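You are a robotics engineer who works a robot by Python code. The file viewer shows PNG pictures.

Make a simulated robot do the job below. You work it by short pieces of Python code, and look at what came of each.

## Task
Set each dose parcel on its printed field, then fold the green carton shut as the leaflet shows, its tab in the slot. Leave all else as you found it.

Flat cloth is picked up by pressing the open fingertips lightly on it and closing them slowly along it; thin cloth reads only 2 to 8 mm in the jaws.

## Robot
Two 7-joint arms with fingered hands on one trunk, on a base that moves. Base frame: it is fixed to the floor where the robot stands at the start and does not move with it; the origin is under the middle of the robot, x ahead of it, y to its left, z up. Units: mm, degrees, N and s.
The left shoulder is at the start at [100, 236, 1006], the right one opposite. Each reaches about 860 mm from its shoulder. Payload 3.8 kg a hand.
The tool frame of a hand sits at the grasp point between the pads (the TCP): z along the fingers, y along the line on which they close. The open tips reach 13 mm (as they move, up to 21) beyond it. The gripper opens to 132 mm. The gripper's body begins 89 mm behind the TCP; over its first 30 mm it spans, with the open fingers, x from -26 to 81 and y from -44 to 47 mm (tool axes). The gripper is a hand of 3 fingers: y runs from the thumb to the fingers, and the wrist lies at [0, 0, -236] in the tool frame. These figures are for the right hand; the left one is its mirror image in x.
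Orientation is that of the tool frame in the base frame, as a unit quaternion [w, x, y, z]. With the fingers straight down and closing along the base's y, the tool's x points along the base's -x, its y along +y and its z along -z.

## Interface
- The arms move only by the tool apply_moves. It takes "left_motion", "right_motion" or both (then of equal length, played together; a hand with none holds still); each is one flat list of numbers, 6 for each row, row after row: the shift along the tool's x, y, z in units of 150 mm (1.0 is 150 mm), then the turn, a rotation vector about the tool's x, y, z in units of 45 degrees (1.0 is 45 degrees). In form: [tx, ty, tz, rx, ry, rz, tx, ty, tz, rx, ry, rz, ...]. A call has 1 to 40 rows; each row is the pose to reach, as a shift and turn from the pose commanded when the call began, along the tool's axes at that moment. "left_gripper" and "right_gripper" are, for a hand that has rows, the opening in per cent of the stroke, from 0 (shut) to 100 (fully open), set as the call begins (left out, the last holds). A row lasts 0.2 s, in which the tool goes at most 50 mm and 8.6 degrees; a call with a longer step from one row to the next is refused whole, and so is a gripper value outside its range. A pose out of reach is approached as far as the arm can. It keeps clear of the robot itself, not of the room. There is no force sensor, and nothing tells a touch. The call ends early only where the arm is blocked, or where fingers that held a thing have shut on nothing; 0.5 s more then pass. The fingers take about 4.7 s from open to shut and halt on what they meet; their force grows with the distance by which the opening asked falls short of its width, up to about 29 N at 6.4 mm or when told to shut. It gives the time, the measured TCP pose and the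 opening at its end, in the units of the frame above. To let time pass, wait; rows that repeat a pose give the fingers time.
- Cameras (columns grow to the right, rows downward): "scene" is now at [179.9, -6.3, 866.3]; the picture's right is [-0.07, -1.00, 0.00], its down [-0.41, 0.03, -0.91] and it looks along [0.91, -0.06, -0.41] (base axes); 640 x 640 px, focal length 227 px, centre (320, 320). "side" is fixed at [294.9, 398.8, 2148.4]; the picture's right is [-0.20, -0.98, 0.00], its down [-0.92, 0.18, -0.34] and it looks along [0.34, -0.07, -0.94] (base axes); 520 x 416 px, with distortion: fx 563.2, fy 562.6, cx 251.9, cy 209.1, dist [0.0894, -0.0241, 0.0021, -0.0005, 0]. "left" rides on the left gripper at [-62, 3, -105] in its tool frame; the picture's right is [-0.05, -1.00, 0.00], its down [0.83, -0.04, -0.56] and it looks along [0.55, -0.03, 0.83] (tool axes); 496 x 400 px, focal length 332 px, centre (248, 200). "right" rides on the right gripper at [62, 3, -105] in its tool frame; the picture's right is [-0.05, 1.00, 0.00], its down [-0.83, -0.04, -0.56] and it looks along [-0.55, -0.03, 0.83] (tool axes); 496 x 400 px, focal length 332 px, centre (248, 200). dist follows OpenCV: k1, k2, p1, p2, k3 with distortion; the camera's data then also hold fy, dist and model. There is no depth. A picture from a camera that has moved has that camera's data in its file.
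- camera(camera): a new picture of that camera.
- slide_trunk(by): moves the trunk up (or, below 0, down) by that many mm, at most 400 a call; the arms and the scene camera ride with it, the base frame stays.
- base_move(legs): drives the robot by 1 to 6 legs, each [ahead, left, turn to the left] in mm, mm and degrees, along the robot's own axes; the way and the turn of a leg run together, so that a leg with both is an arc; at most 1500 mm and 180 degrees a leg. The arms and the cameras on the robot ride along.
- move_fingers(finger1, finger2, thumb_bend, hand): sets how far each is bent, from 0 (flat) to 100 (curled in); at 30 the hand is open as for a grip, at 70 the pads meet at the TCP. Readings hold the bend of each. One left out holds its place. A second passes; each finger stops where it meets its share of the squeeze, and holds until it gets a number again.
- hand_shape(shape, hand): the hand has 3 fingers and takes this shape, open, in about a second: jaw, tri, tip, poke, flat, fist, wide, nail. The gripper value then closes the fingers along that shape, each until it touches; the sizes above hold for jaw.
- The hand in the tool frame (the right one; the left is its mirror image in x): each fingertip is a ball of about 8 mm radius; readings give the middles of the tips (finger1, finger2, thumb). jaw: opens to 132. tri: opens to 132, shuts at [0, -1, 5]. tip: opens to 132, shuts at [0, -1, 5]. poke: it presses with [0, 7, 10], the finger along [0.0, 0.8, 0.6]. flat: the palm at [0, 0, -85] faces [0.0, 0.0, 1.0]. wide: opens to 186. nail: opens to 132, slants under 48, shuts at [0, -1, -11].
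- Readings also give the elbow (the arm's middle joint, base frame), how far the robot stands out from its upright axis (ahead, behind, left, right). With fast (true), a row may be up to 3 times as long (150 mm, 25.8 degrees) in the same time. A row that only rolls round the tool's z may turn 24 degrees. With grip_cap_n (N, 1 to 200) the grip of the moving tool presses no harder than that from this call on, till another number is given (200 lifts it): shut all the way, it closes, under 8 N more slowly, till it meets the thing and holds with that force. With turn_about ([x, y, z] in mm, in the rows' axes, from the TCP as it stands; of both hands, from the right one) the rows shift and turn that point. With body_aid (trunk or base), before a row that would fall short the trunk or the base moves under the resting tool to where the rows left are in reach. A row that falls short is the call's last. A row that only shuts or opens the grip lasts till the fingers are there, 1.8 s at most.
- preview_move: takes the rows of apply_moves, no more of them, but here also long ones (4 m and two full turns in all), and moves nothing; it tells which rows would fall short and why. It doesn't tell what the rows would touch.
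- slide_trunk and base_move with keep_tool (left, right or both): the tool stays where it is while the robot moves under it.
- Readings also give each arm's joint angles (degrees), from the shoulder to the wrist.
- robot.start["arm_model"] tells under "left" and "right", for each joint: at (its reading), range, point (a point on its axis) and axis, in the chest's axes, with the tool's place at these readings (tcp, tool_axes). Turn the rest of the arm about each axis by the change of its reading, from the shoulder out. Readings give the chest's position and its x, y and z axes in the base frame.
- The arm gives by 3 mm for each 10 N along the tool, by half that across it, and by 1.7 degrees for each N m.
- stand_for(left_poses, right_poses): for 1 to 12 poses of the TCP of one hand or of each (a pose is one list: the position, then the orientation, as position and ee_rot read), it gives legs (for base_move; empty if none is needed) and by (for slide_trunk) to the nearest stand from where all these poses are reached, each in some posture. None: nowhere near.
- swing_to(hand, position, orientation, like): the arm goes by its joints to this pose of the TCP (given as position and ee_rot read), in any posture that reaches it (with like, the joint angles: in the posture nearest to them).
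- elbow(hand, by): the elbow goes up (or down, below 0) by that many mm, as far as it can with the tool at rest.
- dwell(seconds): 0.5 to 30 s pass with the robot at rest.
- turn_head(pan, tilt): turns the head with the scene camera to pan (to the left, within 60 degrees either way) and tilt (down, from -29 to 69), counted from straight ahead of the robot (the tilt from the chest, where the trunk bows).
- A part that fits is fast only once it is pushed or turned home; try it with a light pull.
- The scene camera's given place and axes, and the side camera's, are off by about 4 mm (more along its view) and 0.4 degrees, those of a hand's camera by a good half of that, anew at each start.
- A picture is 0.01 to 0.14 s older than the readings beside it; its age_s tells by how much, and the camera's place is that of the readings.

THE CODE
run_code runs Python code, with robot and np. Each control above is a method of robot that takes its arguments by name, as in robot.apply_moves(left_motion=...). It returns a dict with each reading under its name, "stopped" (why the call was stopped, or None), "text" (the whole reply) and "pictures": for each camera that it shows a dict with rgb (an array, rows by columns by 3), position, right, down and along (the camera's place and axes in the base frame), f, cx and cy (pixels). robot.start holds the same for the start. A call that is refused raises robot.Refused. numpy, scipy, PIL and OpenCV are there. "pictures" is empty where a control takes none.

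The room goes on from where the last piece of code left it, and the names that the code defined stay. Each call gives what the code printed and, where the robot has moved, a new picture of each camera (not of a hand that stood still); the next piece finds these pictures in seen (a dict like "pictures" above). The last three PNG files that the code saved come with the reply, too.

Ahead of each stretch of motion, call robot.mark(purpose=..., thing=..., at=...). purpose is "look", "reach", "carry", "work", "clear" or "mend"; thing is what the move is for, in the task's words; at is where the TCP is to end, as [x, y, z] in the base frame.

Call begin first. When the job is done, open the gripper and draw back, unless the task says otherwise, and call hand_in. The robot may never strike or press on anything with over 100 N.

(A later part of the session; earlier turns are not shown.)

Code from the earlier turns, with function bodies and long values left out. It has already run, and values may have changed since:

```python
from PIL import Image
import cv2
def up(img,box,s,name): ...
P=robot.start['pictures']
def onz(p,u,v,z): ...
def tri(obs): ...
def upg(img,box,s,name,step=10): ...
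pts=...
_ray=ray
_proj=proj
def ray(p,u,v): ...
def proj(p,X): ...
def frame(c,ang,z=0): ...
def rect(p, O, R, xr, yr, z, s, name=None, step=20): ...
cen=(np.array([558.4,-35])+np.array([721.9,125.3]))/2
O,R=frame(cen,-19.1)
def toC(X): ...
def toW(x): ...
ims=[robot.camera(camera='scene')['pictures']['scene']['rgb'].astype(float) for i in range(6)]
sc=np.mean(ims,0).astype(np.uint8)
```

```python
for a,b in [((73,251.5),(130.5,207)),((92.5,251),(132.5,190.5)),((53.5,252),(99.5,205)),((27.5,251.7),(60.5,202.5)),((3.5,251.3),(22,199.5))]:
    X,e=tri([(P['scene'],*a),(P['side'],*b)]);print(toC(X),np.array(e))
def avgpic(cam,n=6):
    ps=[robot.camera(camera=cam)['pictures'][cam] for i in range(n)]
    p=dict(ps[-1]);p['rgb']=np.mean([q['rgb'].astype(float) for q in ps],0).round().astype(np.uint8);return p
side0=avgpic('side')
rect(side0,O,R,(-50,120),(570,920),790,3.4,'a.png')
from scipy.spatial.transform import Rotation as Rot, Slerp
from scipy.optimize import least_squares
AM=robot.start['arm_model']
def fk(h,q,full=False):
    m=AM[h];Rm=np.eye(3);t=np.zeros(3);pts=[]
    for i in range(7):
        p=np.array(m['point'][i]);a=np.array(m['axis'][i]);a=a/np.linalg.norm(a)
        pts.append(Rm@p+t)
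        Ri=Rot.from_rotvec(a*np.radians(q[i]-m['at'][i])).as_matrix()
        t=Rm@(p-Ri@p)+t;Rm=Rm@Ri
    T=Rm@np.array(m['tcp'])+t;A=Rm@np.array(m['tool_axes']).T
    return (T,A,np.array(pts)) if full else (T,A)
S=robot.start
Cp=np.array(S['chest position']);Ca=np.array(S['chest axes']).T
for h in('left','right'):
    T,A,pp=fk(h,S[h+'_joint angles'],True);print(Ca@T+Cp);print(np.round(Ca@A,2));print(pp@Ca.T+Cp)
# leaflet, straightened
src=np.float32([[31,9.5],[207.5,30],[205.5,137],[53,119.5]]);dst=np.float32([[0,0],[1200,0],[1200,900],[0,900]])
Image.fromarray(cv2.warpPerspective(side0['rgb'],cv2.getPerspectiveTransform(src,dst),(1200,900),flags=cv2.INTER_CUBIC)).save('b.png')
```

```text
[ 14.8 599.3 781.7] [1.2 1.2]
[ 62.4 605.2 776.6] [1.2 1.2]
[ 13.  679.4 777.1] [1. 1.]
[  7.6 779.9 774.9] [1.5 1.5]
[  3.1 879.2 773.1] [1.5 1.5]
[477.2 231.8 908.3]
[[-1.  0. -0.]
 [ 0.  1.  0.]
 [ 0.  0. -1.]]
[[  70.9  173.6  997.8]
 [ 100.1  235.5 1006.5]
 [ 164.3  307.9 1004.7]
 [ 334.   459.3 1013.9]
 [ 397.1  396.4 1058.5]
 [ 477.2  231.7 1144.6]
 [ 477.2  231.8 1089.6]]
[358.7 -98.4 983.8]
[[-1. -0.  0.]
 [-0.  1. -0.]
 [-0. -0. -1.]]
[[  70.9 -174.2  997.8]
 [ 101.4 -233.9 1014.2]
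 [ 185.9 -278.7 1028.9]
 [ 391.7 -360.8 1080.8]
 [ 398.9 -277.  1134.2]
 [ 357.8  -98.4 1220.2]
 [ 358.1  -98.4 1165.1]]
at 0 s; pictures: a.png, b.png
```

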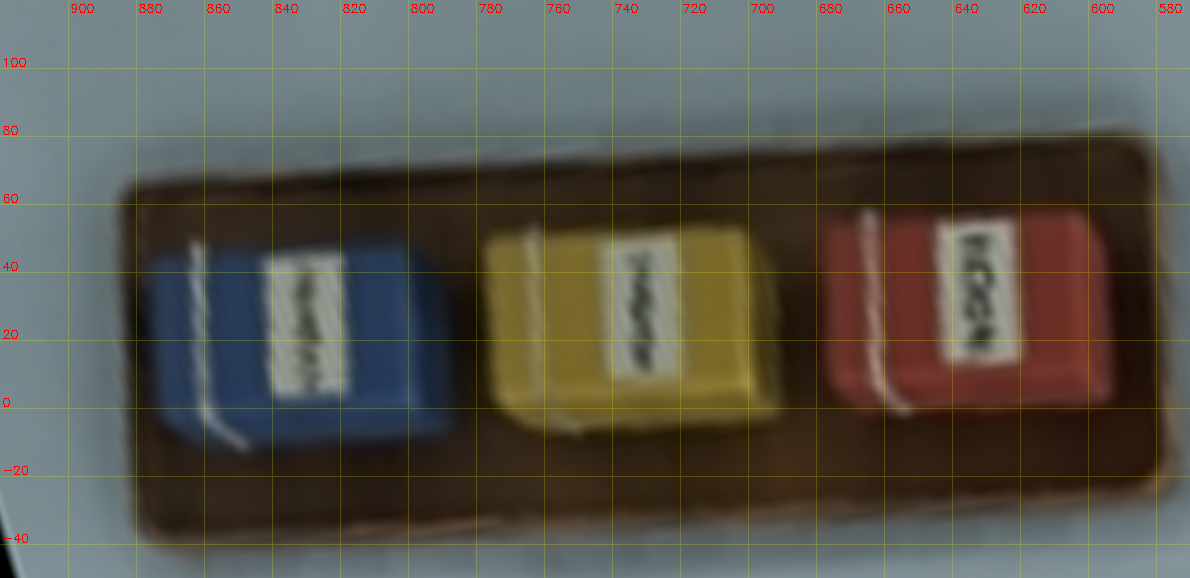

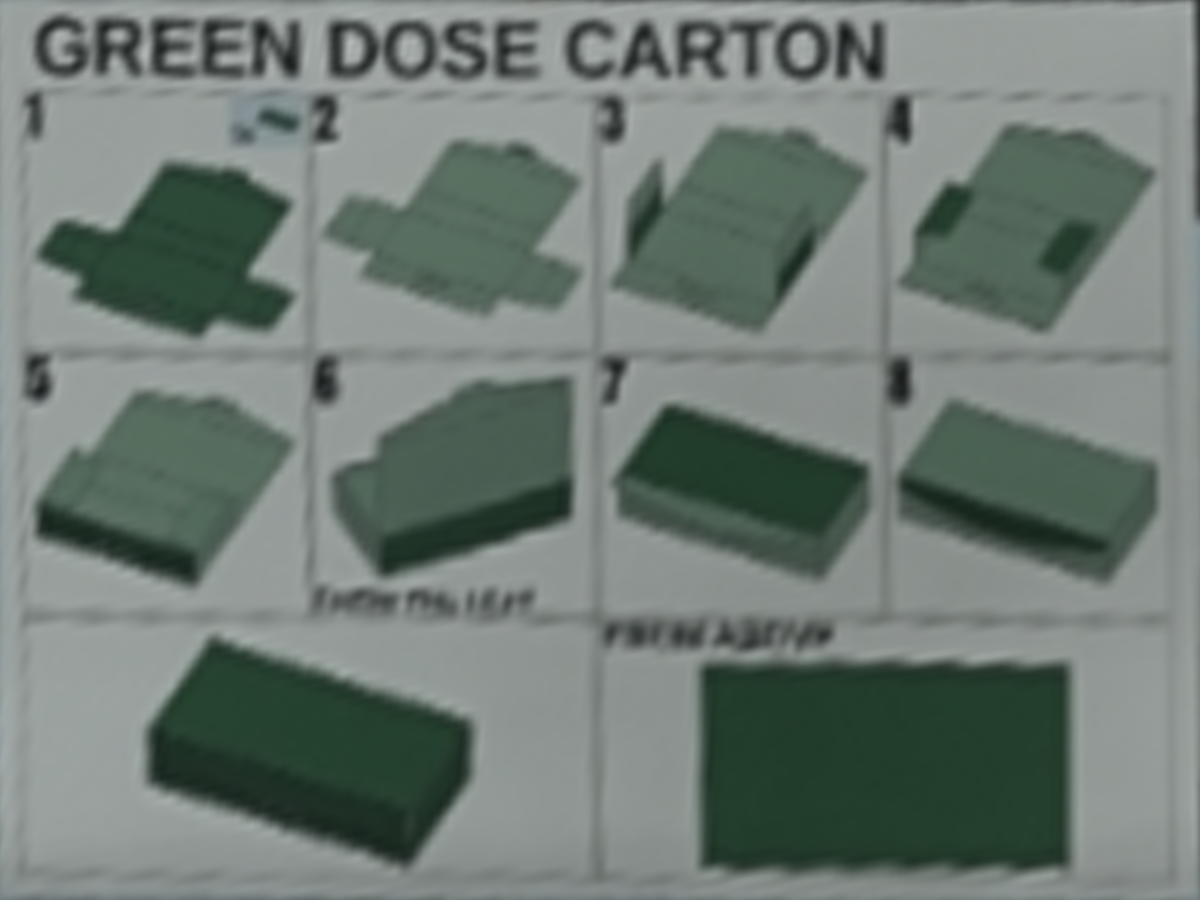

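```python
def Rz(a): return Rot.from_euler('z',a,degrees=True).as_matrix()
def Rx(a): return Rot.from_euler('x',a,degrees=True).as_matrix()
def Ry(a): return Rot.from_euler('y',a,degrees=True).as_matrix()
DOWN=np.diag([-1.,1,-1])
def q2R(q): return Rot.from_quat([q[1],q[2],q[3],q[0]]).as_matrix()
def R2q(M):
    x=Rot.from_matrix(M).as_quat();return [x[3],x[0],x[1],x[2]]
def chest_for(stand):  # stand in carton frame: x,y,heading
    Rb=Rz(stand[2]);return Rb@Cp+np.array([stand[0],stand[1],0]),Rb@Ca
def ik(h,pC,RC,ch,q0,w=0.05):
    cp,ca=ch;p=ca.T@(np.array(pC,float)-cp);A=ca.T@RC
    rg=np.array(AM[h]['range']);q0=np.clip(np.array(q0,float),rg[:,0]+1.1,rg[:,1]-1.1)
    def f(q):
        T,B=fk(h,q);return np.r_[T-p,200*Rot.from_matrix(B@A.T).as_rotvec(),w*(q-q0)]
    r=least_squares(f,q0,bounds=(rg[:,0]+1,rg[:,1]-1))
    return r.x,np.linalg.norm(r.fun[:6])
for stand in [(-450,160,0),(-440,165,0),(-460,190,-10)]:
    ch=chest_for(stand);print(stand)
    for yaw0 in (0,):
        q=S['left_joint angles']
        for p,yw in [((38,640,830),yaw0-2.5),((28,840,830),yaw0-2.5),((28,840,768),yaw0-2.5),((0,400,830),yaw0+45),((0,-66,830),yaw0+90),((0,-66,765),yaw0+90)]:
            q,e=ik('left',p,Rz(yw)@DOWN,ch,q);print(p,yw,q,round(e,1))
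    q=S['right_joint angles']
    for p,yw in [((60,-280,860),-45),((245,0,760),-90)]:
        q,e=ik('right',p,Rz(yw)@DOWN,ch,q);print('R',p,yw,q,round(e,1))
def pose(pC,RC): return list(toW(pC))+R2q(R@RC)
print(robot.stand_for(left_poses=[pose((28,840,770),Rz(-2.5)@DOWN),pose((28,840,830),Rz(-2.5)@DOWN),pose((0,-66,765),Rz(90)@DOWN)])['text'])
```

```text
(-450, 160, 0)
(38, 640, 830) -2.5 [ 78.8 102.5 -44.4  94.3 -78.8  89.5 -75.4] 0.1
(28, 840, 830) -2.5 [  80.6   97.2  -47.3   49.7  -83.3   93.8 -115.9] 0.2
(28, 840, 768) -2.5 [  72.7   95.4  -48.6   51.2  -79.3   85.3 -115.4] 0.0
(0, 400, 830) 45 [ 96.3  81.2 -49.1 121.4 -82.8  98.   19.3] 0.2
(0, -66, 830) 90 [128.5   0.3 -64.5  54.5 -95.4  98.5  81.1] 0.2
(0, -66, 765) 90 [122.4  -0.8 -68.6  55.2 -98.8  93.4  81.2] 0.0
R (60, -280, 860) -45 [ 96.5  97.5 -55.4  93.9 100.4 -95.2 -22. ] 0.1
R (245, 0, 760) -90 [113.9  38.3 -68.4  43.2  84.3 -90.8  29.5] 0.1
(-440, 165, 0)
(38, 640, 830) -2.5 [ 79.7 104.7 -46.7  97.4 -77.4  87.7 -74.3] 0.1
(28, 840, 830) -2.5 [  78.5  100.7  -49.5   54.9  -78.9   91.4 -113.9] 0.1
(28, 840, 768) -2.5 [  71.3   98.9  -51.6   56.3  -75.2   82.5 -113.7] 0.0
(0, 400, 830) 45 [ 98.1  82.2 -51.4 123.6 -81.9  96.6  21.2] 0.2
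(0, -66, 830) 90 [129.5   0.1 -66.3  55.5 -93.3  97.4  82.8] 0.2
(0, -66, 765) 90 [123.5  -1.1 -70.5  56.2 -96.7  92.3  83. ] 0.0
R (60, -280, 860) -45 [ 96.5  99.8 -56.7  95.7 101.6 -93.9 -22.4] 0.1
R (245, 0, 760) -90 [113.   41.6 -69.2  49.5  85.5 -90.6  32.5] 0.1
(-460, 190, -10)
(38, 640, 830) -2.5 [ 25.1  82.2  30.9  99.6 -97.  114.  -70.7] 0.2
(28, 840, 830) -2.5 [  18.2   88.6   36.6   59.5 -104.7  106.9 -111.3] 0.1
(28, 840, 768) -2.5 [  18.4   83.    32.7   61.4 -106.8  101.3 -111. ] 0.0
(0, 400, 830) 45 [ 67.5  75.9 -12.4 126.2 -86.9 114.   26.3] 0.2
(0, -66, 830) 90 [ 116.1    1.9  -43.9   58.6 -118.4  111.7   82.4] 0.2
(0, -66, 765) 90 [ 109.7    1.5  -47.8   59.3 -121.5  106.4   81.7] 0.0
R (60, -280, 860) -45 [ 104.7   77.5  -55.5   78.    91.3 -101.8  -29.1] 0.1
R (245, 0, 760) -90 [121.2  16.2 -68.5  11.3  82.3 -85.5  11. ] 16.6
legs: [[375.0, 600.0, 0.0], [0.0, 0.0, -90.0]]
by: 0.0
at 0 s; pictures: scene, side
```

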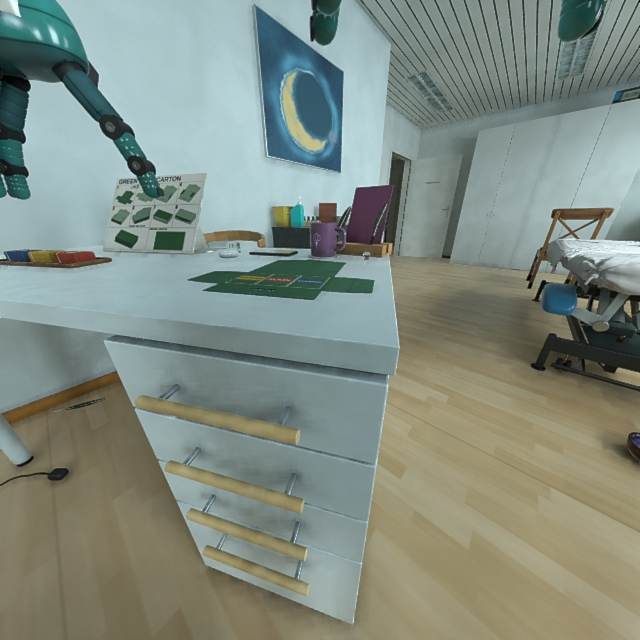

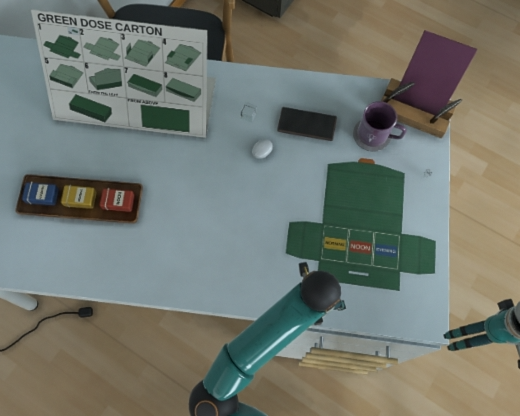

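```python
st=dict(S)
def upd(r):
    for k,v in r.items():
        if k not in('pictures','text'): st[k]=v
    if r.get('stopped'): print('STOPPED:',r['stopped'])
    return r
def leg_to(stand):
    x,y,hd=st['robot x, y, heading'];T=toW([stand[0],stand[1],0])[:2]
    th=np.radians(stand[2]-19.1-hd);d=Rz(-hd)[:2,:2]@(T-np.array([x,y]))
    if abs(th)>1e-4:
        V=np.array([[np.sin(th),-(1-np.cos(th))],[1-np.cos(th),np.sin(th)]])/th;d=np.linalg.solve(V,d)
    return [float(d[0]),float(d[1]),float(np.degrees(th))]
lg=leg_to((-468,160,0));print(lg)
robot.mark(purpose='reach',thing='NOON dose parcel',at=list(map(float,toW([38,640,850]))))
r=upd(robot.base_move(legs=[lg]));print(r['text'])
print(toC(list(st['robot x, y, heading'][:2])+[0]))
```

```text
[187.3195284617645, 390.2025252798023, -19.3]
STOPPED: stopped in leg 1: the robot was blocked; the commanded pose is now the measured one
time_s: 9.3
left_position: [700.5, 381.4, 909.3]
left_ee_rot: [0.0, 0.127, 0.992, 0.0]
left_finger_gap: 131.7
left_shape: jaw
left_bend: [30.0, 30.0, 30.0]
left_fingertips: [[-12.0, 74.6, 5.3], [11.7, 74.1, 5.0], [0.0, -75.1, 3.8]]
left_joint angles: [99.9, 71.7, -36.2, 110.7, -81.0, 115.2, -26.1]
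left_elbow: [615.1, 637.9, 1013.0]
right_position: [502.9, 90.3, 983.6]
right_ee_rot: [0.0, 0.126, 0.992, -0.001]
right_finger_gap: 131.9
right_shape: jaw
right_bend: [30.0, 30.0, 30.0]
right_fingertips: [[12.0, 74.7, 4.5], [-12.7, 74.1, 4.8], [-0.6, -75.2, 4.2]]
right_joint angles: [123.1, 55.3, -41.7, 121.4, 118.7, -115.2, 12.8]
right_elbow: [467.6, -176.0, 1082.0]
trunk travel left (down, up): [-307.0, 174.0]
robot x, y, heading: [180.4, 274.7, -14.3]
stands out: [565.0, 288.0, 536.0, 433.0]
chest position: [233.2, 261.8, 1008.0]
chest axes: [[0.8204, -0.2119, -0.5311], [0.2498, 0.9683, -0.0005], [0.5143, -0.1322, 0.8473]]
head pan, tilt: [-3.9, 24.4]
stopped in leg 1: the robot was blocked; the commanded pose is now the measured one
[-509.6   66.5    0. ]
at 9 s; pictures: scene, right, left, side
```

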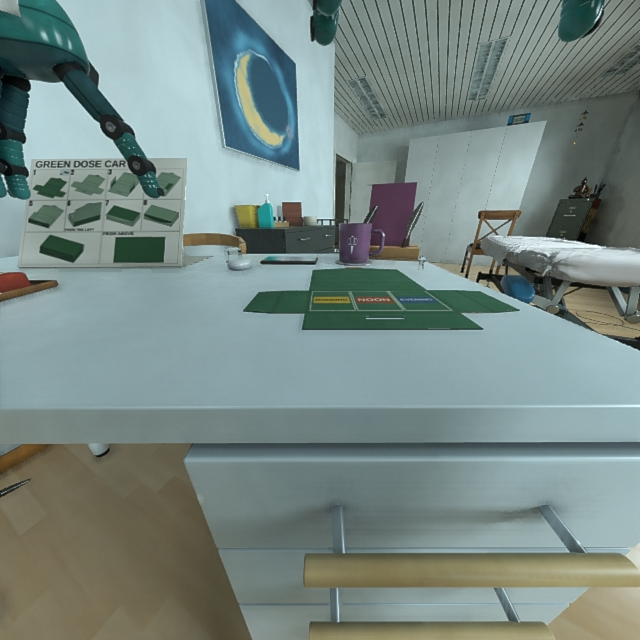

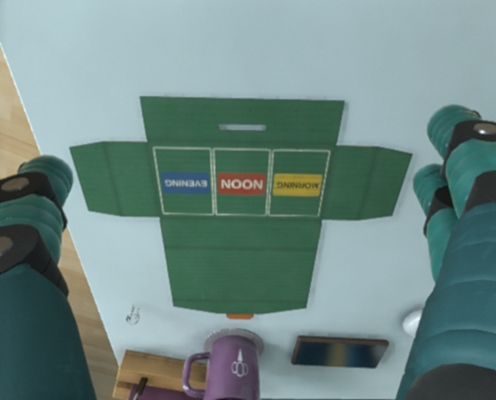

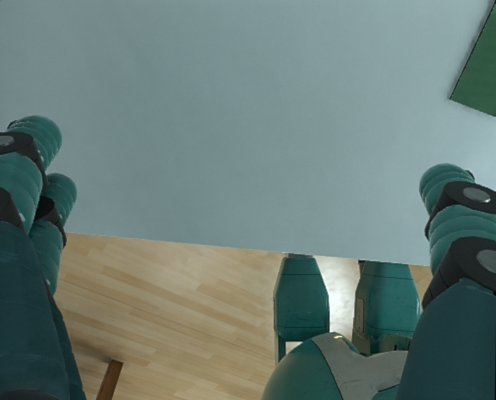

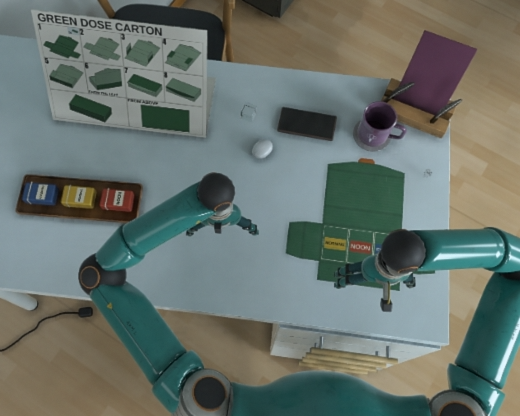

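```python
P1={c:avgpic(c) for c in('scene','right','side')}
upg(P1['scene']['rgb'],(10,150,195,275),6,'a.png')
rect(P1['right'],O,R,(-130,300),(-220,220),749,2.6,'b.png')
d=np.abs(P1['side']['rgb'].astype(int)-side0['rgb'].astype(int)).sum(2)
Image.fromarray(np.clip(d*2,0,255).astype(np.uint8)).resize((1040,832)).save('c.png')
for stand in [(-520,190,0),(-520,200,0)]:
    ch=chest_for(stand);print(stand)
    q=S['left_joint angles']
    for p,yw in [((38,640,830),-2.5),((28,840,830),-2.5),((28,840,768),-2.5),((0,400,830),45),((0,0,830),90),((0,0,765),90)]:
        q,e=ik('left',p,Rz(yw)@DOWN,ch,q);print(p,yw,q,round(e,1))
```

```text
(-520, 190, 0)
(38, 640, 830) -2.5 [ 86.5  84.9 -40.2  80.7 -91.  100.6 -74.8] 0.1
(28, 840, 830) -2.5 [  97.2   81.3  -47.    31.5 -100.4   98.9 -119. ] 0.3
(28, 840, 768) -2.5 [  88.3   79.8  -45.6   33.5  -96.8   92.3 -117.8] 0.0
(0, 400, 830) 45 [ 98.1  67.  -47.1 104.8 -90.4 105.   14.4] 0.2
(0, 0, 830) 90 [ 126.2    1.7  -58.6   43.9 -102.9  100.6   67.6] 0.2
(0, 0, 765) 90 [ 120.1    0.7  -61.9   44.9 -105.7   95.4   67.8] 0.0
(-520, 200, 0)
(38, 640, 830) -2.5 [ 86.8  84.4 -40.1  82.1 -91.1 100.9 -73. ] 0.1
(28, 840, 830) -2.5 [  94.4   82.9  -45.4   37.3  -98.9   99.2 -115.2] 0.2
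(28, 840, 768) -2.5 [  85.8   81.4  -44.5   39.   -95.6   92.3 -114.2] 0.0
(0, 400, 830) 45 [ 98.3  65.3 -46.7 104.7 -91.1 105.8  15.6] 0.2
(0, 0, 830) 90 [ 127.5   -1.   -58.1   39.1 -103.5  100.    65.7] 0.2
(0, 0, 765) 90 [ 121.2   -2.   -61.3   40.1 -106.2   94.8   66. ] 0.0
at 9 s; pictures: a.png, b.png, c.png
```

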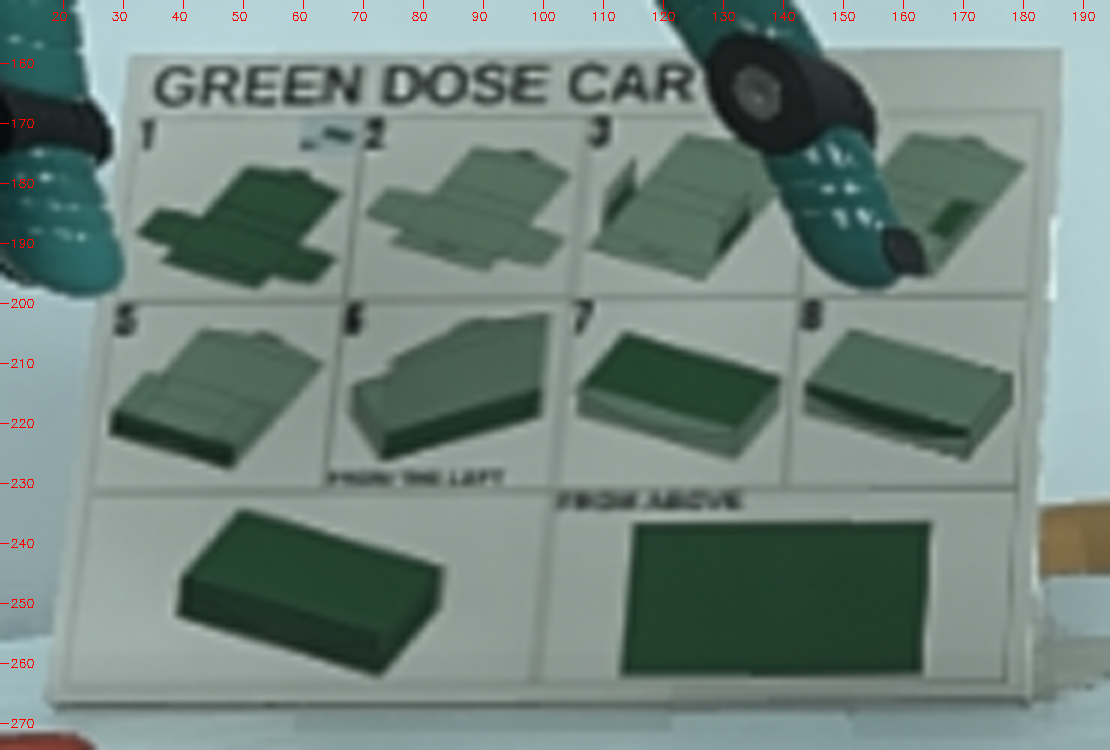

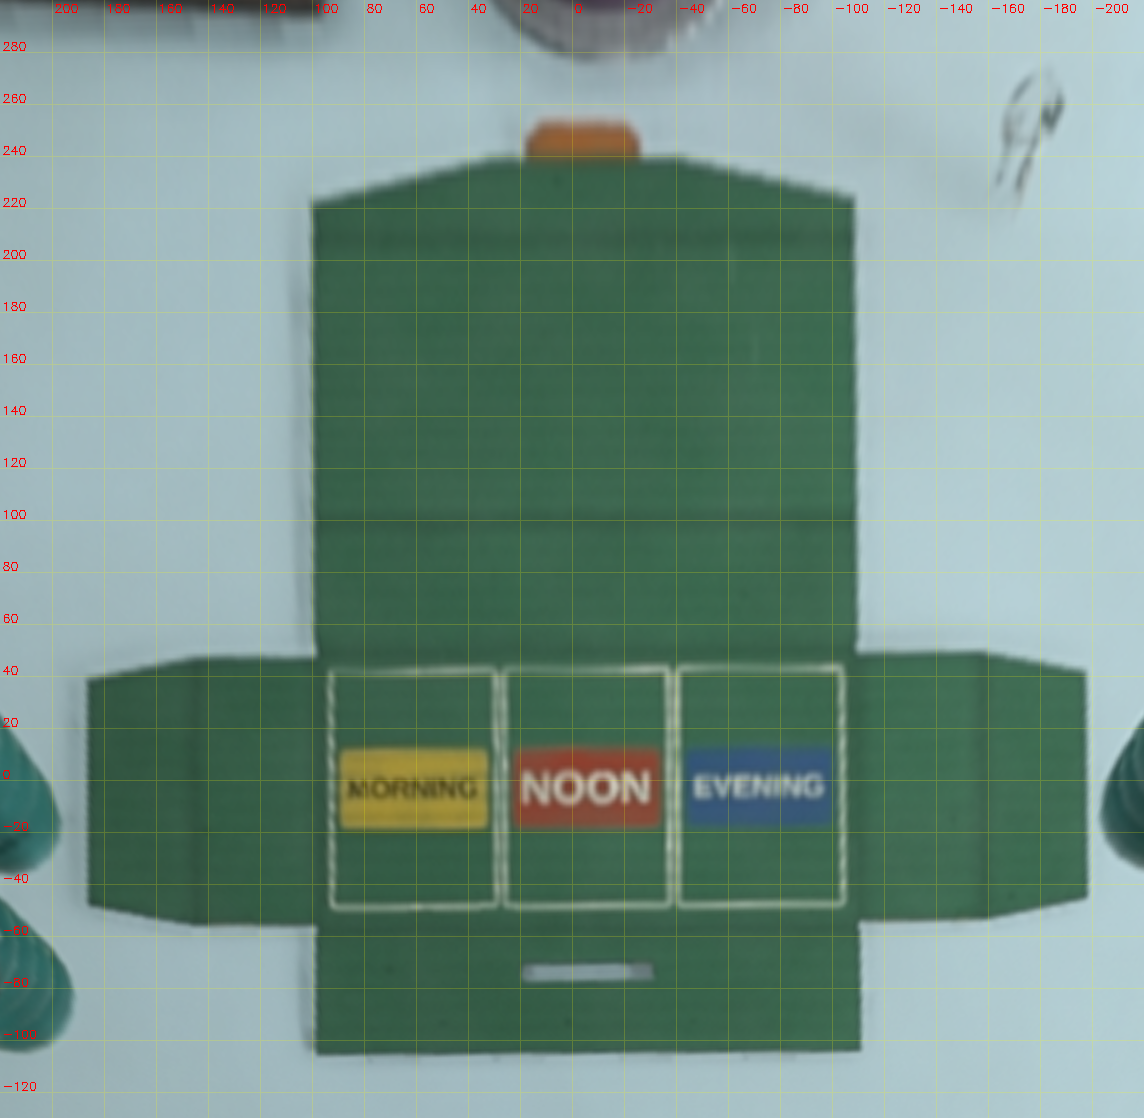

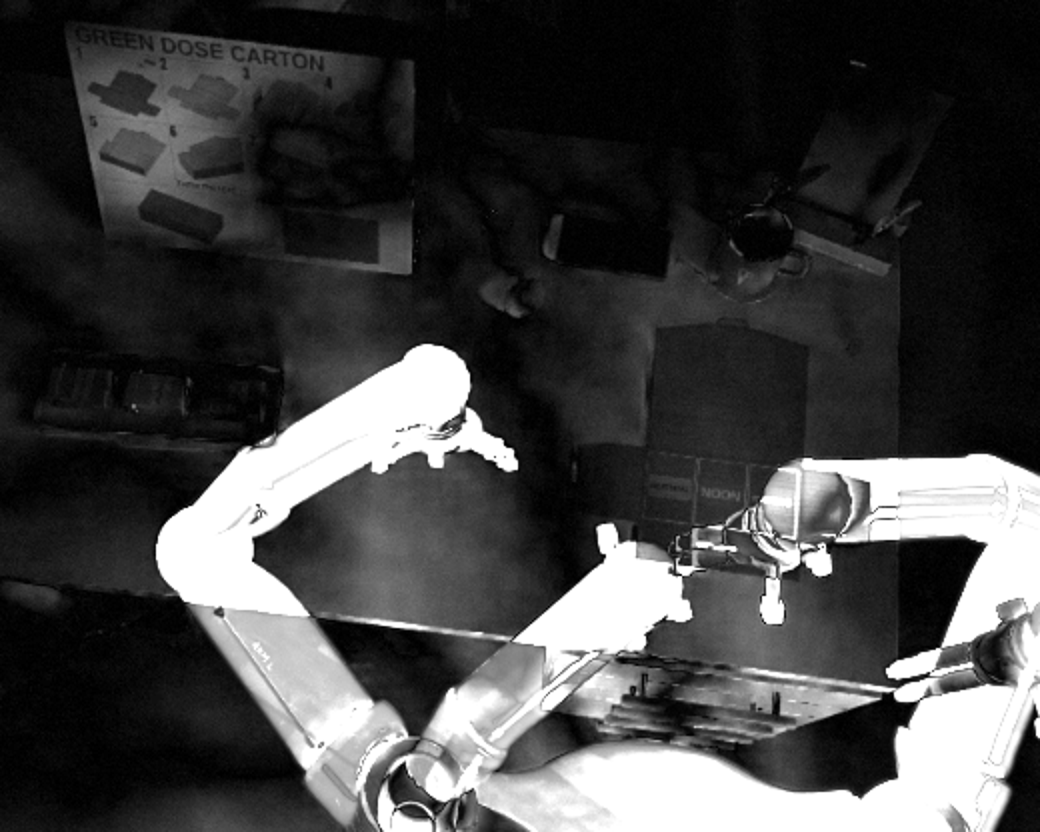

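```python
cmd={}
def meas(h): return toC(st[h+'_position']),R.T@q2R(st[h+'_ee_rot'])
def sync(*hs):
    for h in hs or('left','right'): cmd[h]=meas(h)
def ang(A,B): return np.degrees(np.linalg.norm(Rot.from_matrix(A.T@B).as_rotvec()))
from scipy.ndimage import gaussian_filter1d
def dense(h,wps,vmax,wmax,blend):
    ps=[cmd[h]]+[(np.array(p,float),A) for p,A in wps]
    d=[max(np.linalg.norm(b[0]-a[0])/vmax,ang(a[1],b[1])/wmax,1e-3) for a,b in zip(ps,ps[1:])]
    s=np.r_[0,np.cumsum(d)];u=np.linspace(0,s[-1],400)
    Pp=np.stack([np.interp(u,s,[p[0][i] for p in ps]) for i in range(3)],1)
    if blend>0 and len(ps)>2:
        sg=min(blend/(u[1]-u[0]),90);ext=np.r_[2*Pp[0]-Pp[:0:-1],Pp,2*Pp[-1]-Pp[-2::-1]]
        Pp=gaussian_filter1d(ext,sg,axis=0)[399:799]
    return u,Pp,Slerp(s,Rot.from_matrix([p[1] for p in ps]))
def ease(n,a):
    v=np.array([min(1,(i+1)/(a+1),(n-i)/(a+1)) for i in range(n)]);return np.cumsum(v)/v.sum(),v.sum()/v.max()
def plan(W,vmax=45,wmax=8,blend=0.5,a=2,nmin=1):
    D={h:dense(h,w,vmax,wmax,blend) for h,w in W.items()}
    L=max(d[0][-1] for d in D.values());n=nmin
    while ease(n,a)[1]<L:n+=1
    f=ease(n,a)[0];out={}
    for h,(u,Pp,sl) in D.items():
        t=np.clip(f*u[-1],0,u[-1]);Rs=sl(t).as_matrix()
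        out[h]=[(np.array([np.interp(x,u,Pp[:,i]) for i in range(3)]),A) for x,A in zip(t,Rs)]
    return out
def rows(h,poses):
    p0,A0=cmd[h];o=[]
    for p,A in poses: o+=list(A0.T@(p-p0)/150)+list(np.degrees(Rot.from_matrix(A0.T@A).as_rotvec())/45)
    return [float(x) for x in o]
def show(*hs):
    for h in hs or('left','right'):
        p,A=meas(h);print(h,'pos',p,'err',p-cmd[h][0],'ang %.1f'%ang(A,cmd[h][1]),'gap',st[h+'_finger_gap'],'q',st[h+'_joint angles'])
def play(T,grip={},quiet=False,**kw):
    n=len(next(iter(T.values())));i=0
    while i<n:
        a=dict(kw)
        for h in T:
            a[h+'_motion']=rows(h,T[h][i:i+40])
            if h in grip and i==0:a[h+'_gripper']=float(grip[h])
        r=upd(robot.apply_moves(**a))
        for h in T: cmd[h]=T[h][min(i+39,n-1)]
        ex=[l for l in r['text'].split('\n') if l.split(':')[0] not in st]
        if ex:print(ex)
        if r.get('stopped'):
            show(*T);sync(*T);return r
        i+=40
    if not quiet:show(*T)
    return r
def go(grip={},kw={},**W):
    o={k:W.pop(k) for k in list(W) if k not in('left','right')}
    return play(plan(W,**o),grip,**kw)
def prev(**W):
    o={k:W.pop(k) for k in list(W) if k not in('left','right')}
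    T=plan(W,**o);t=robot.preview_move(**{h+'_motion':rows(h,T[h]) for h in T})['text'];print(len(next(iter(T.values()))),t);return t
def mark(purpose,thing,pC): robot.mark(purpose=purpose,thing=thing,at=[float(x) for x in toW(pC)])
mark('reach','NOON dose parcel',[38,640,830])
r=upd(robot.base_move(legs=[leg_to((-523,197,0.5))]))
print(toC(list(st['robot x, y, heading'][:2])+[0]),st['robot x, y, heading'])
sync();show()
prev(left=[((38,640,835),Rz(-2.7)@DOWN)],right=[((-100,-170,900),Rz(45)@DOWN)])
```

```text
[-522.7  199.6    0. ] [211.5, 404.8, -18.6]
left pos [-49.5 437.2 908.4] err [0. 0. 0.] ang 0.0 gap 131.7 q [100.0, 71.7, -36.2, 110.7, -81.1, 115.2, -26.0]
right pos [-165.4  104.4  983.4] err [0. 0. 0.] ang 0.0 gap 131.9 q [123.1, 55.3, -41.7, 121.4, 118.7, -115.2, 12.8]
9 every row is in reach
left fingertips at the last pose, as now bent (base frame): [[925.0, 700.0, 830.0], [903.0, 709.0, 830.0], [859.0, 566.0, 831.0]]
right fingertips at the last pose, as now bent (base frame): [[448.0, -22.0, 895.0], [470.0, -11.0, 895.0], [524.0, -150.0, 896.0]]
at 11 s; pictures: scene, right, left, side
```

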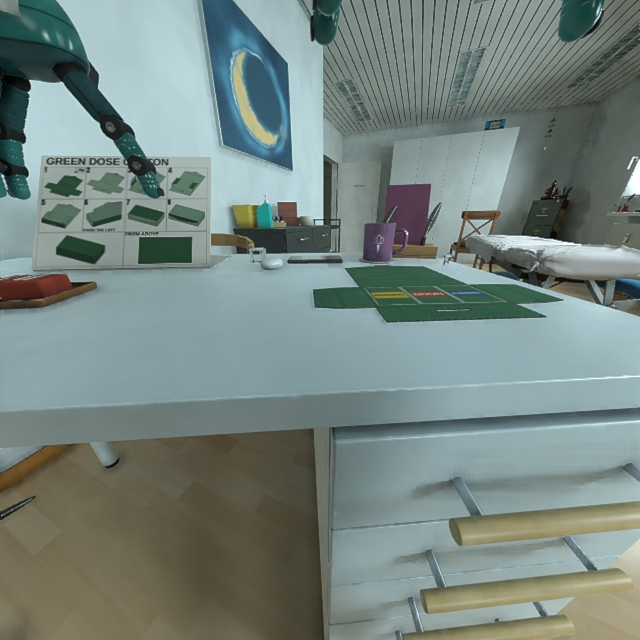

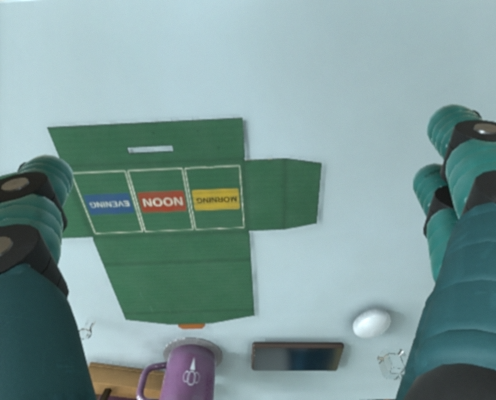

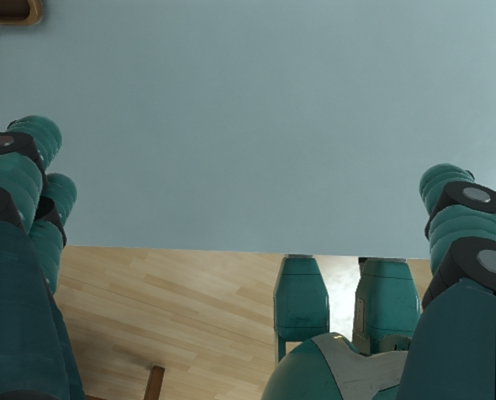

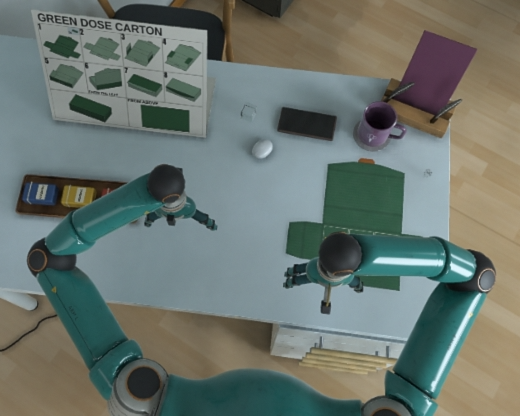

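```python
P2={c:avgpic(c,4) for c in('scene','right')}
mark('reach','NOON dose parcel',[38,640,835])
r=go(left=[((38,640,835),Rz(-2.7)@DOWN)],right=[((-100,-170,900),Rz(45)@DOWN)],grip={'left':66,'right':36})
P3={c:avgpic(c,4) for c in('scene','right','left')}
rect(P3['left'],O,R,(-50,120),(540,800),782,4,'a.png',step=10)
print(st['left_fingertips'],st['right_fingertips'],st['chest position'])
```

```text
left pos [ 41.9 638.1 834.7] err [ 3.9 -1.9 -0.3] ang 0.2 gap 86.7 q [94.6, 84.2, -49.8, 79.6, -88.7, 98.9, -73.8]
right pos [ -98.6 -169.2  899.6] err [ 1.4  0.8 -0.4] ang 0.4 gap 46.6 q [100.5, 108.0, -52.7, 117.7, 110.0, -95.5, -95.2]
[[-11.9, 50.7, 5.9], [12.0, 51.2, 6.1], [0.1, -53.6, 4.1]] [[11.4, 30.9, 5.3], [-12.1, 31.0, 5.0], [0.6, -33.1, 3.9]] [262.4, 386.7, 1009.0]
at 14 s; pictures: scene, right, left, side, a.png
```

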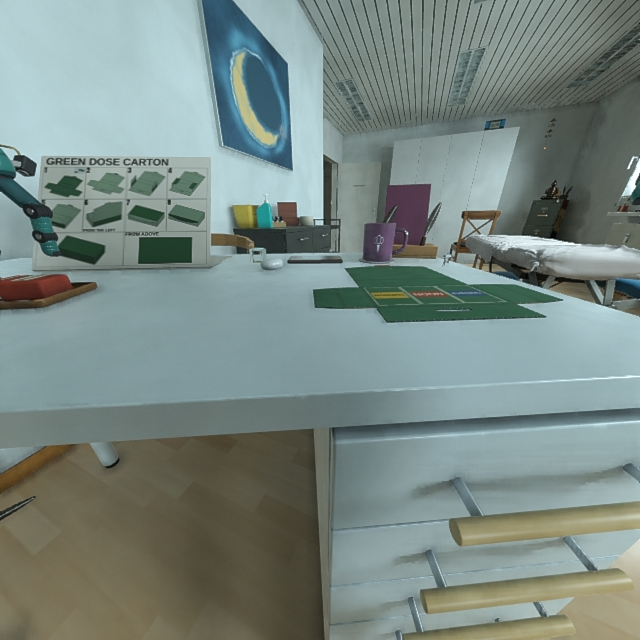

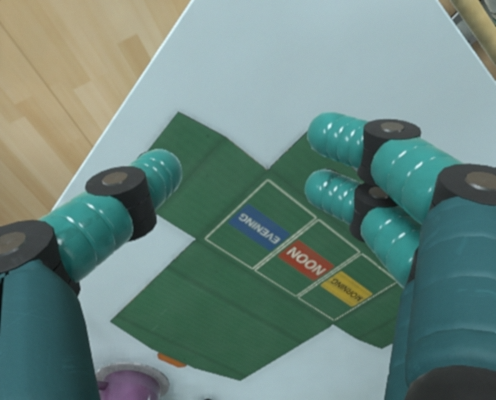

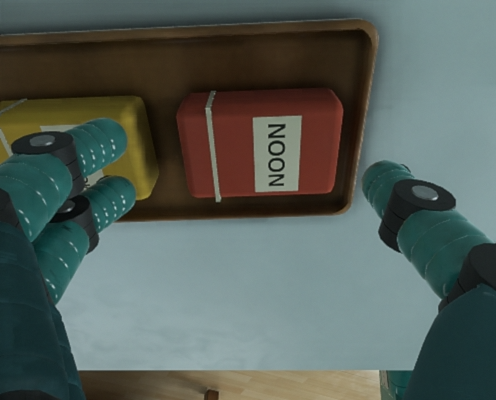

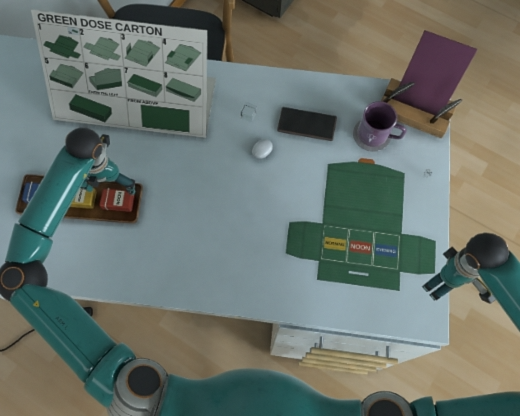

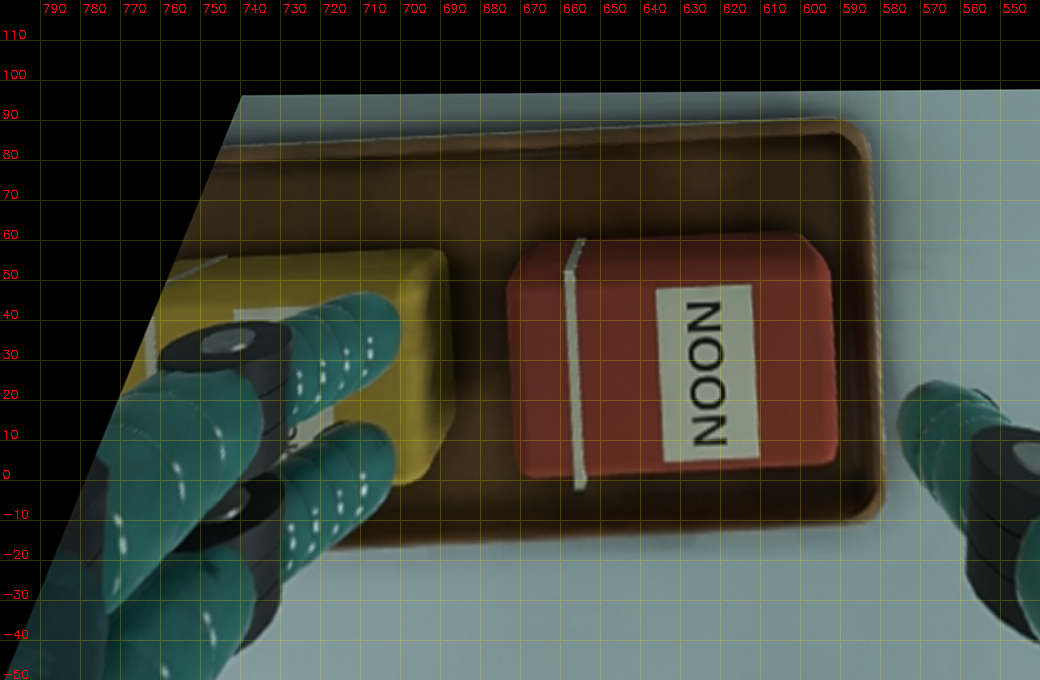

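```python
r=upd(robot.camera(camera='left'));print(r['text'])
print(toC(P3['left']['position']),toC(P3['right']['position']))
for h in('left','right'):
    p,A=meas(h);print(h,A.T@(toC(P3[h]['position'])-p), q2R(S[h+'_ee_rot']).T@(P[h]['position']-np.array(S[h+'_position'])))
rect(P3['left'],O,R,(-30,100),(570,780),791,5,'a.png',step=10)
rect(P3['right'],O,R,(-130,300),(-220,220),749,2.6,'b.png')
rect(P2['right'],O,R,(-130,300),(-220,220),749,2.6,'c.png')
```

```text
taken
[104.6 639.1 939.1] [-145.6 -211.2 1003.9]
left [ -62.2    3.8 -104.6] [ -62.3    5.1 -104. ]
right [  62.4    3.4 -104.6] [  61.8    2.1 -103.7]
at 14 s; pictures: a.png, b.png, c.png
```

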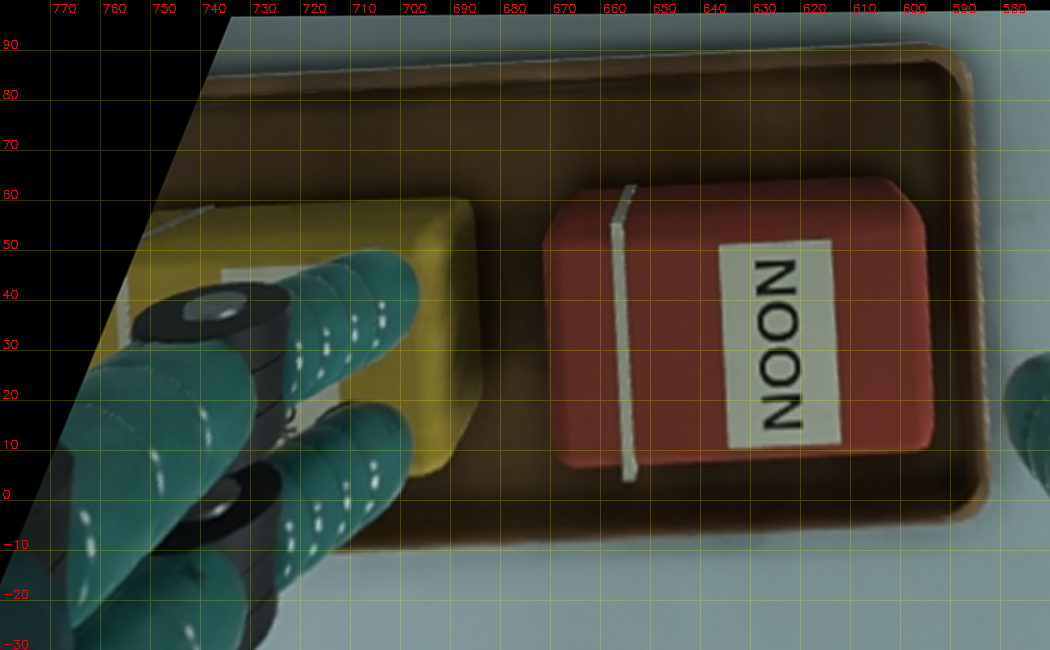

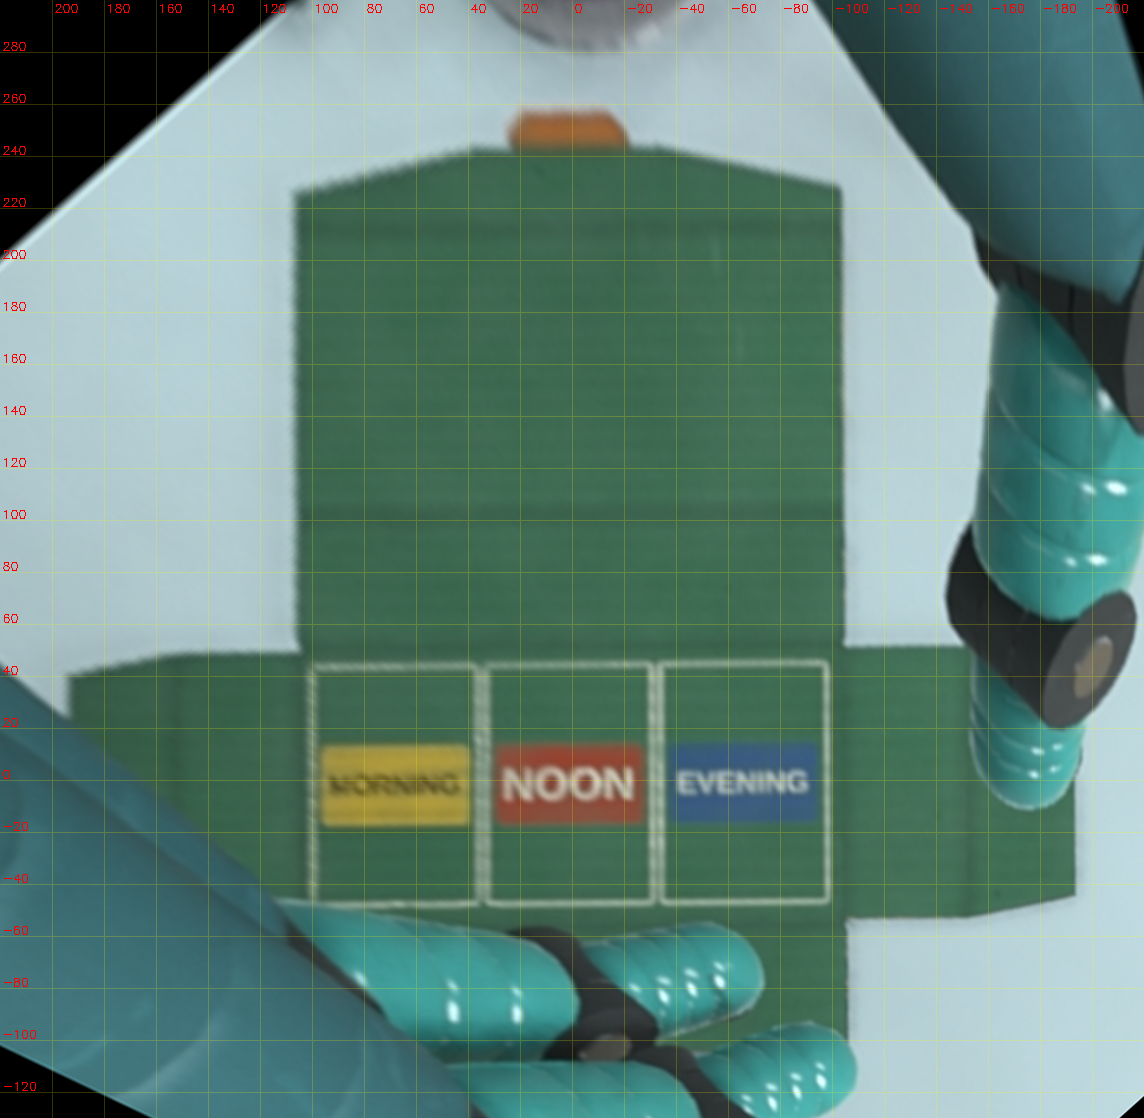

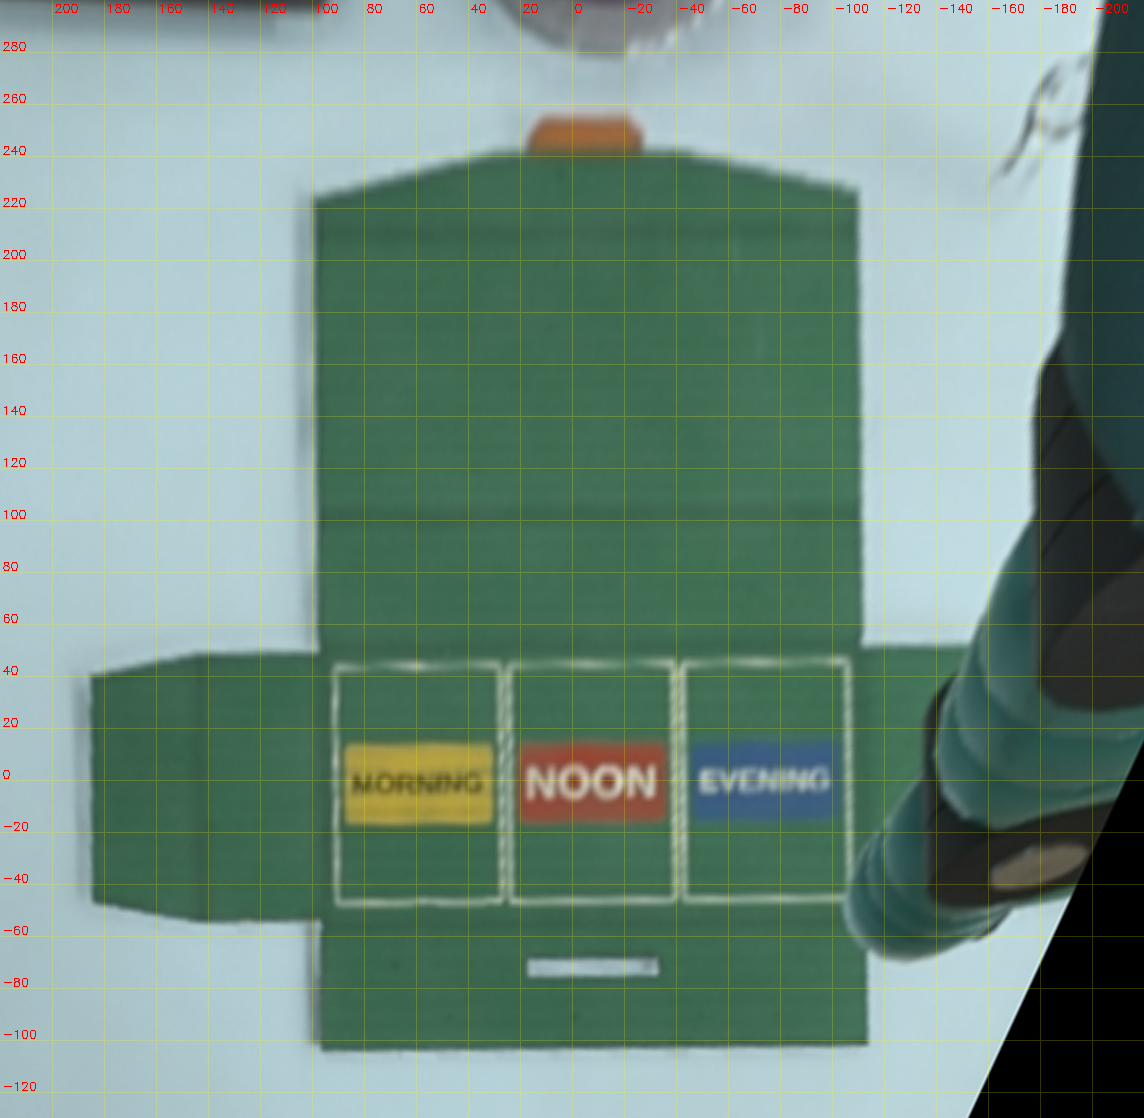

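```python
XR,YR,SS=(-130,290),(-220,220),2.0
def feat(im):
    f=im.astype(np.float32);g=f.mean(2);return cv2.GaussianBlur(g,(0,0),1.5)
tmpl=rect(P1['right'],O,R,XR,YR,749,SS)
def green(im):
    f=im.astype(float);return (f[...,1]>f[...,0]*1.3)&(f[...,1]>f[...,2]*1.12)
cm=cv2.morphologyEx(green(tmpl).astype(np.uint8),cv2.MORPH_OPEN,np.ones((5,5),np.uint8))
n,lab=cv2.connectedComponents(cv2.morphologyEx(cm,cv2.MORPH_CLOSE,np.ones((75,75),np.uint8)));cm=(lab==lab[300,440]).astype(np.uint8)
cm[:,:60]=0;cm[:,842:]=0
cm=cv2.dilate(cm,np.ones((21,21),np.uint8))
def px2c(uv): return np.stack([XR[1]-uv[:,1]/SS,YR[1]-uv[:,0]/SS],1)
def register(p,polys,z=752):
    im=rect(p,O,R,XR,YR,z,SS)
    m=np.full(p['rgb'].shape,255,np.uint8)
    for pl in polys: cv2.fillPoly(m,[np.array(pl,np.int32)],(0,0,0))
    q=dict(p);q['rgb']=m;mm=((rect(q,O,R,XR,YR,z,SS)[...,0]>200)&(cv2.dilate(cm,np.ones((11,11),np.uint8))>0)).astype(np.uint8)
    H=np.eye(3,dtype=np.float32)
    for g in(15,5):
        cc,H=cv2.findTransformECC(feat(tmpl),feat(im),H,cv2.MOTION_HOMOGRAPHY,(3,100,1e-6),mm,g)
    G=np.array([[u,v] for u in(260,450,640) for v in(130,330,500,680,780)]+[[90,580],[820,580]],float)
    G2=cv2.perspectiveTransform(G[None],H.astype(float))[0]
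    ok=np.array([mm[int(v),int(u)]>0 for u,v in G2])
    c2=px2c(G2);uv=proj(p,toW(np.c_[c2,np.full(len(c2),z)]))
    return cc,px2c(G)[ok],uv[ok]
openR=[[(0,150),(80,150),(105,400),(0,400)],[(496,95),(420,95),(405,180),(425,290),(390,400),(496,400)]]
halfR=[[(0,215),(150,140),(190,160),(160,240),(90,290),(110,400),(0,400)],[(300,105),(420,110),(496,160),(496,400),(380,400),(395,290),(298,200)]]
obs=[]
for nm,p,pl in [('right',P['right'],openR),('right',P1['right'],openR),('right',P2['right'],openR),('right',P3['right'],halfR),('scene',P['scene'],[]),('scene',P1['scene'],[]),('scene',P2['scene'],[]),('side',seen['side'],[[(420,275),(445,245),(520,220),(520,320),(420,320)]])]:
    cc,a,uv=register(p,pl);print(nm,round(cc,3),len(a));obs.append((nm,p,a,uv))
def adj(p,d):
    M=np.stack([p['right'],p['down'],p['along']],1);q=dict(p)
    q['position']=p['position']+M@d[:3];M2=M@Rot.from_rotvec(np.radians(d[3:])).as_matrix()
    q['right'],q['down'],q['along']=M2.T;return q
cams=['right','scene','side']
def res(x):
    H=np.eye(3)+np.r_[x[:8],0].reshape(3,3)*np.array([[.01,.01,1],[.01,.01,1],[1e-5,1e-5,0]]);z=x[8];o=[]
    for i,(nm,p,a,uv) in enumerate(obs):
        d=x[9+6*cams.index(nm):][:6];e=x[27+6*i:][:6]
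        c=cv2.perspectiveTransform(a[None],H)[0]
        o+=[(proj(adj(p,d+e),toW(np.c_[c,np.full(len(c),z)]))-uv).ravel()/0.3,e/np.array([.7,.7,.7,.06,.06,.06])]
    o+=[x[9:15]/np.array([1.5,1.5,2.5,.2,.2,.2]),x[15:21]/np.array([3,3,5,.3,.3,.3]),x[21:27]/np.array([3,3,5,.3,.3,.3])]
    return np.concatenate(o)
x0=np.zeros(27+6*len(obs));x0[8]=751
sol=least_squares(res,x0);x=sol.x
sd=np.sqrt(np.diag(np.linalg.inv(sol.jac.T@sol.jac)))
np.set_printoptions(precision=2)
print(sol.cost,len(sol.fun),'z',x[8],sd[8]);print(x[9:27].reshape(3,6));print(sd[9:27].reshape(3,6));print(x[27:].reshape(-1,6))
H=np.eye(3)+np.r_[x[:8],0].reshape(3,3)*np.array([[.01,.01,1],[.01,.01,1],[1e-5,1e-5,0]])
CAL={c:x[9+6*i:][:6].copy() for i,c in enumerate(cams)};CAL['left']=np.zeros(6);ZC=x[8]
np.set_printoptions(precision=1)
rect(adj(P1['right'],CAL['right']+x[33:39]),O,R,(-130,300),(-220,220),ZC,2.6,'a.png',step=10)
```

```text
right 0.98 14
right 1.0 17
right 0.992 15
right 0.985 10
scene 0.938 17
scene 0.966 17
scene 0.962 17
side 0.989 17
53.76871368671696 314 z 757.1486711628797 1.7865800467178345
[[ 0.67 -0.2   2.31 -0.33 -0.03  0.15]
 [ 3.38 -4.08 -4.01  0.12 -0.18  0.33]
 [ 1.05  1.43  1.85 -0.11  0.17 -0.09]]
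[[1.02 1.17 1.7  0.07 0.08 0.1 ]
 [1.28 1.68 1.55 0.06 0.1  0.07]
 [2.71 2.71 3.5  0.12 0.12 0.13]]
[[ 0.18  0.   -0.37 -0.    0.   -0.03]
 [ 0.32  0.28 -0.17 -0.02  0.01 -0.  ]
 [-0.5  -0.46  0.16  0.   -0.01  0.08]
 [ 0.15  0.13  0.56 -0.01 -0.01 -0.03]
 [ 0.95 -0.15 -0.44 -0.   -0.1  -0.04]
 [-0.86 -0.06 -0.3   0.    0.01  0.01]
 [ 0.09 -0.02  0.66  0.01  0.08  0.04]
 [ 0.06  0.08  0.04 -0.    0.01 -0.  ]]
at 14 s; pictures: a.png
```

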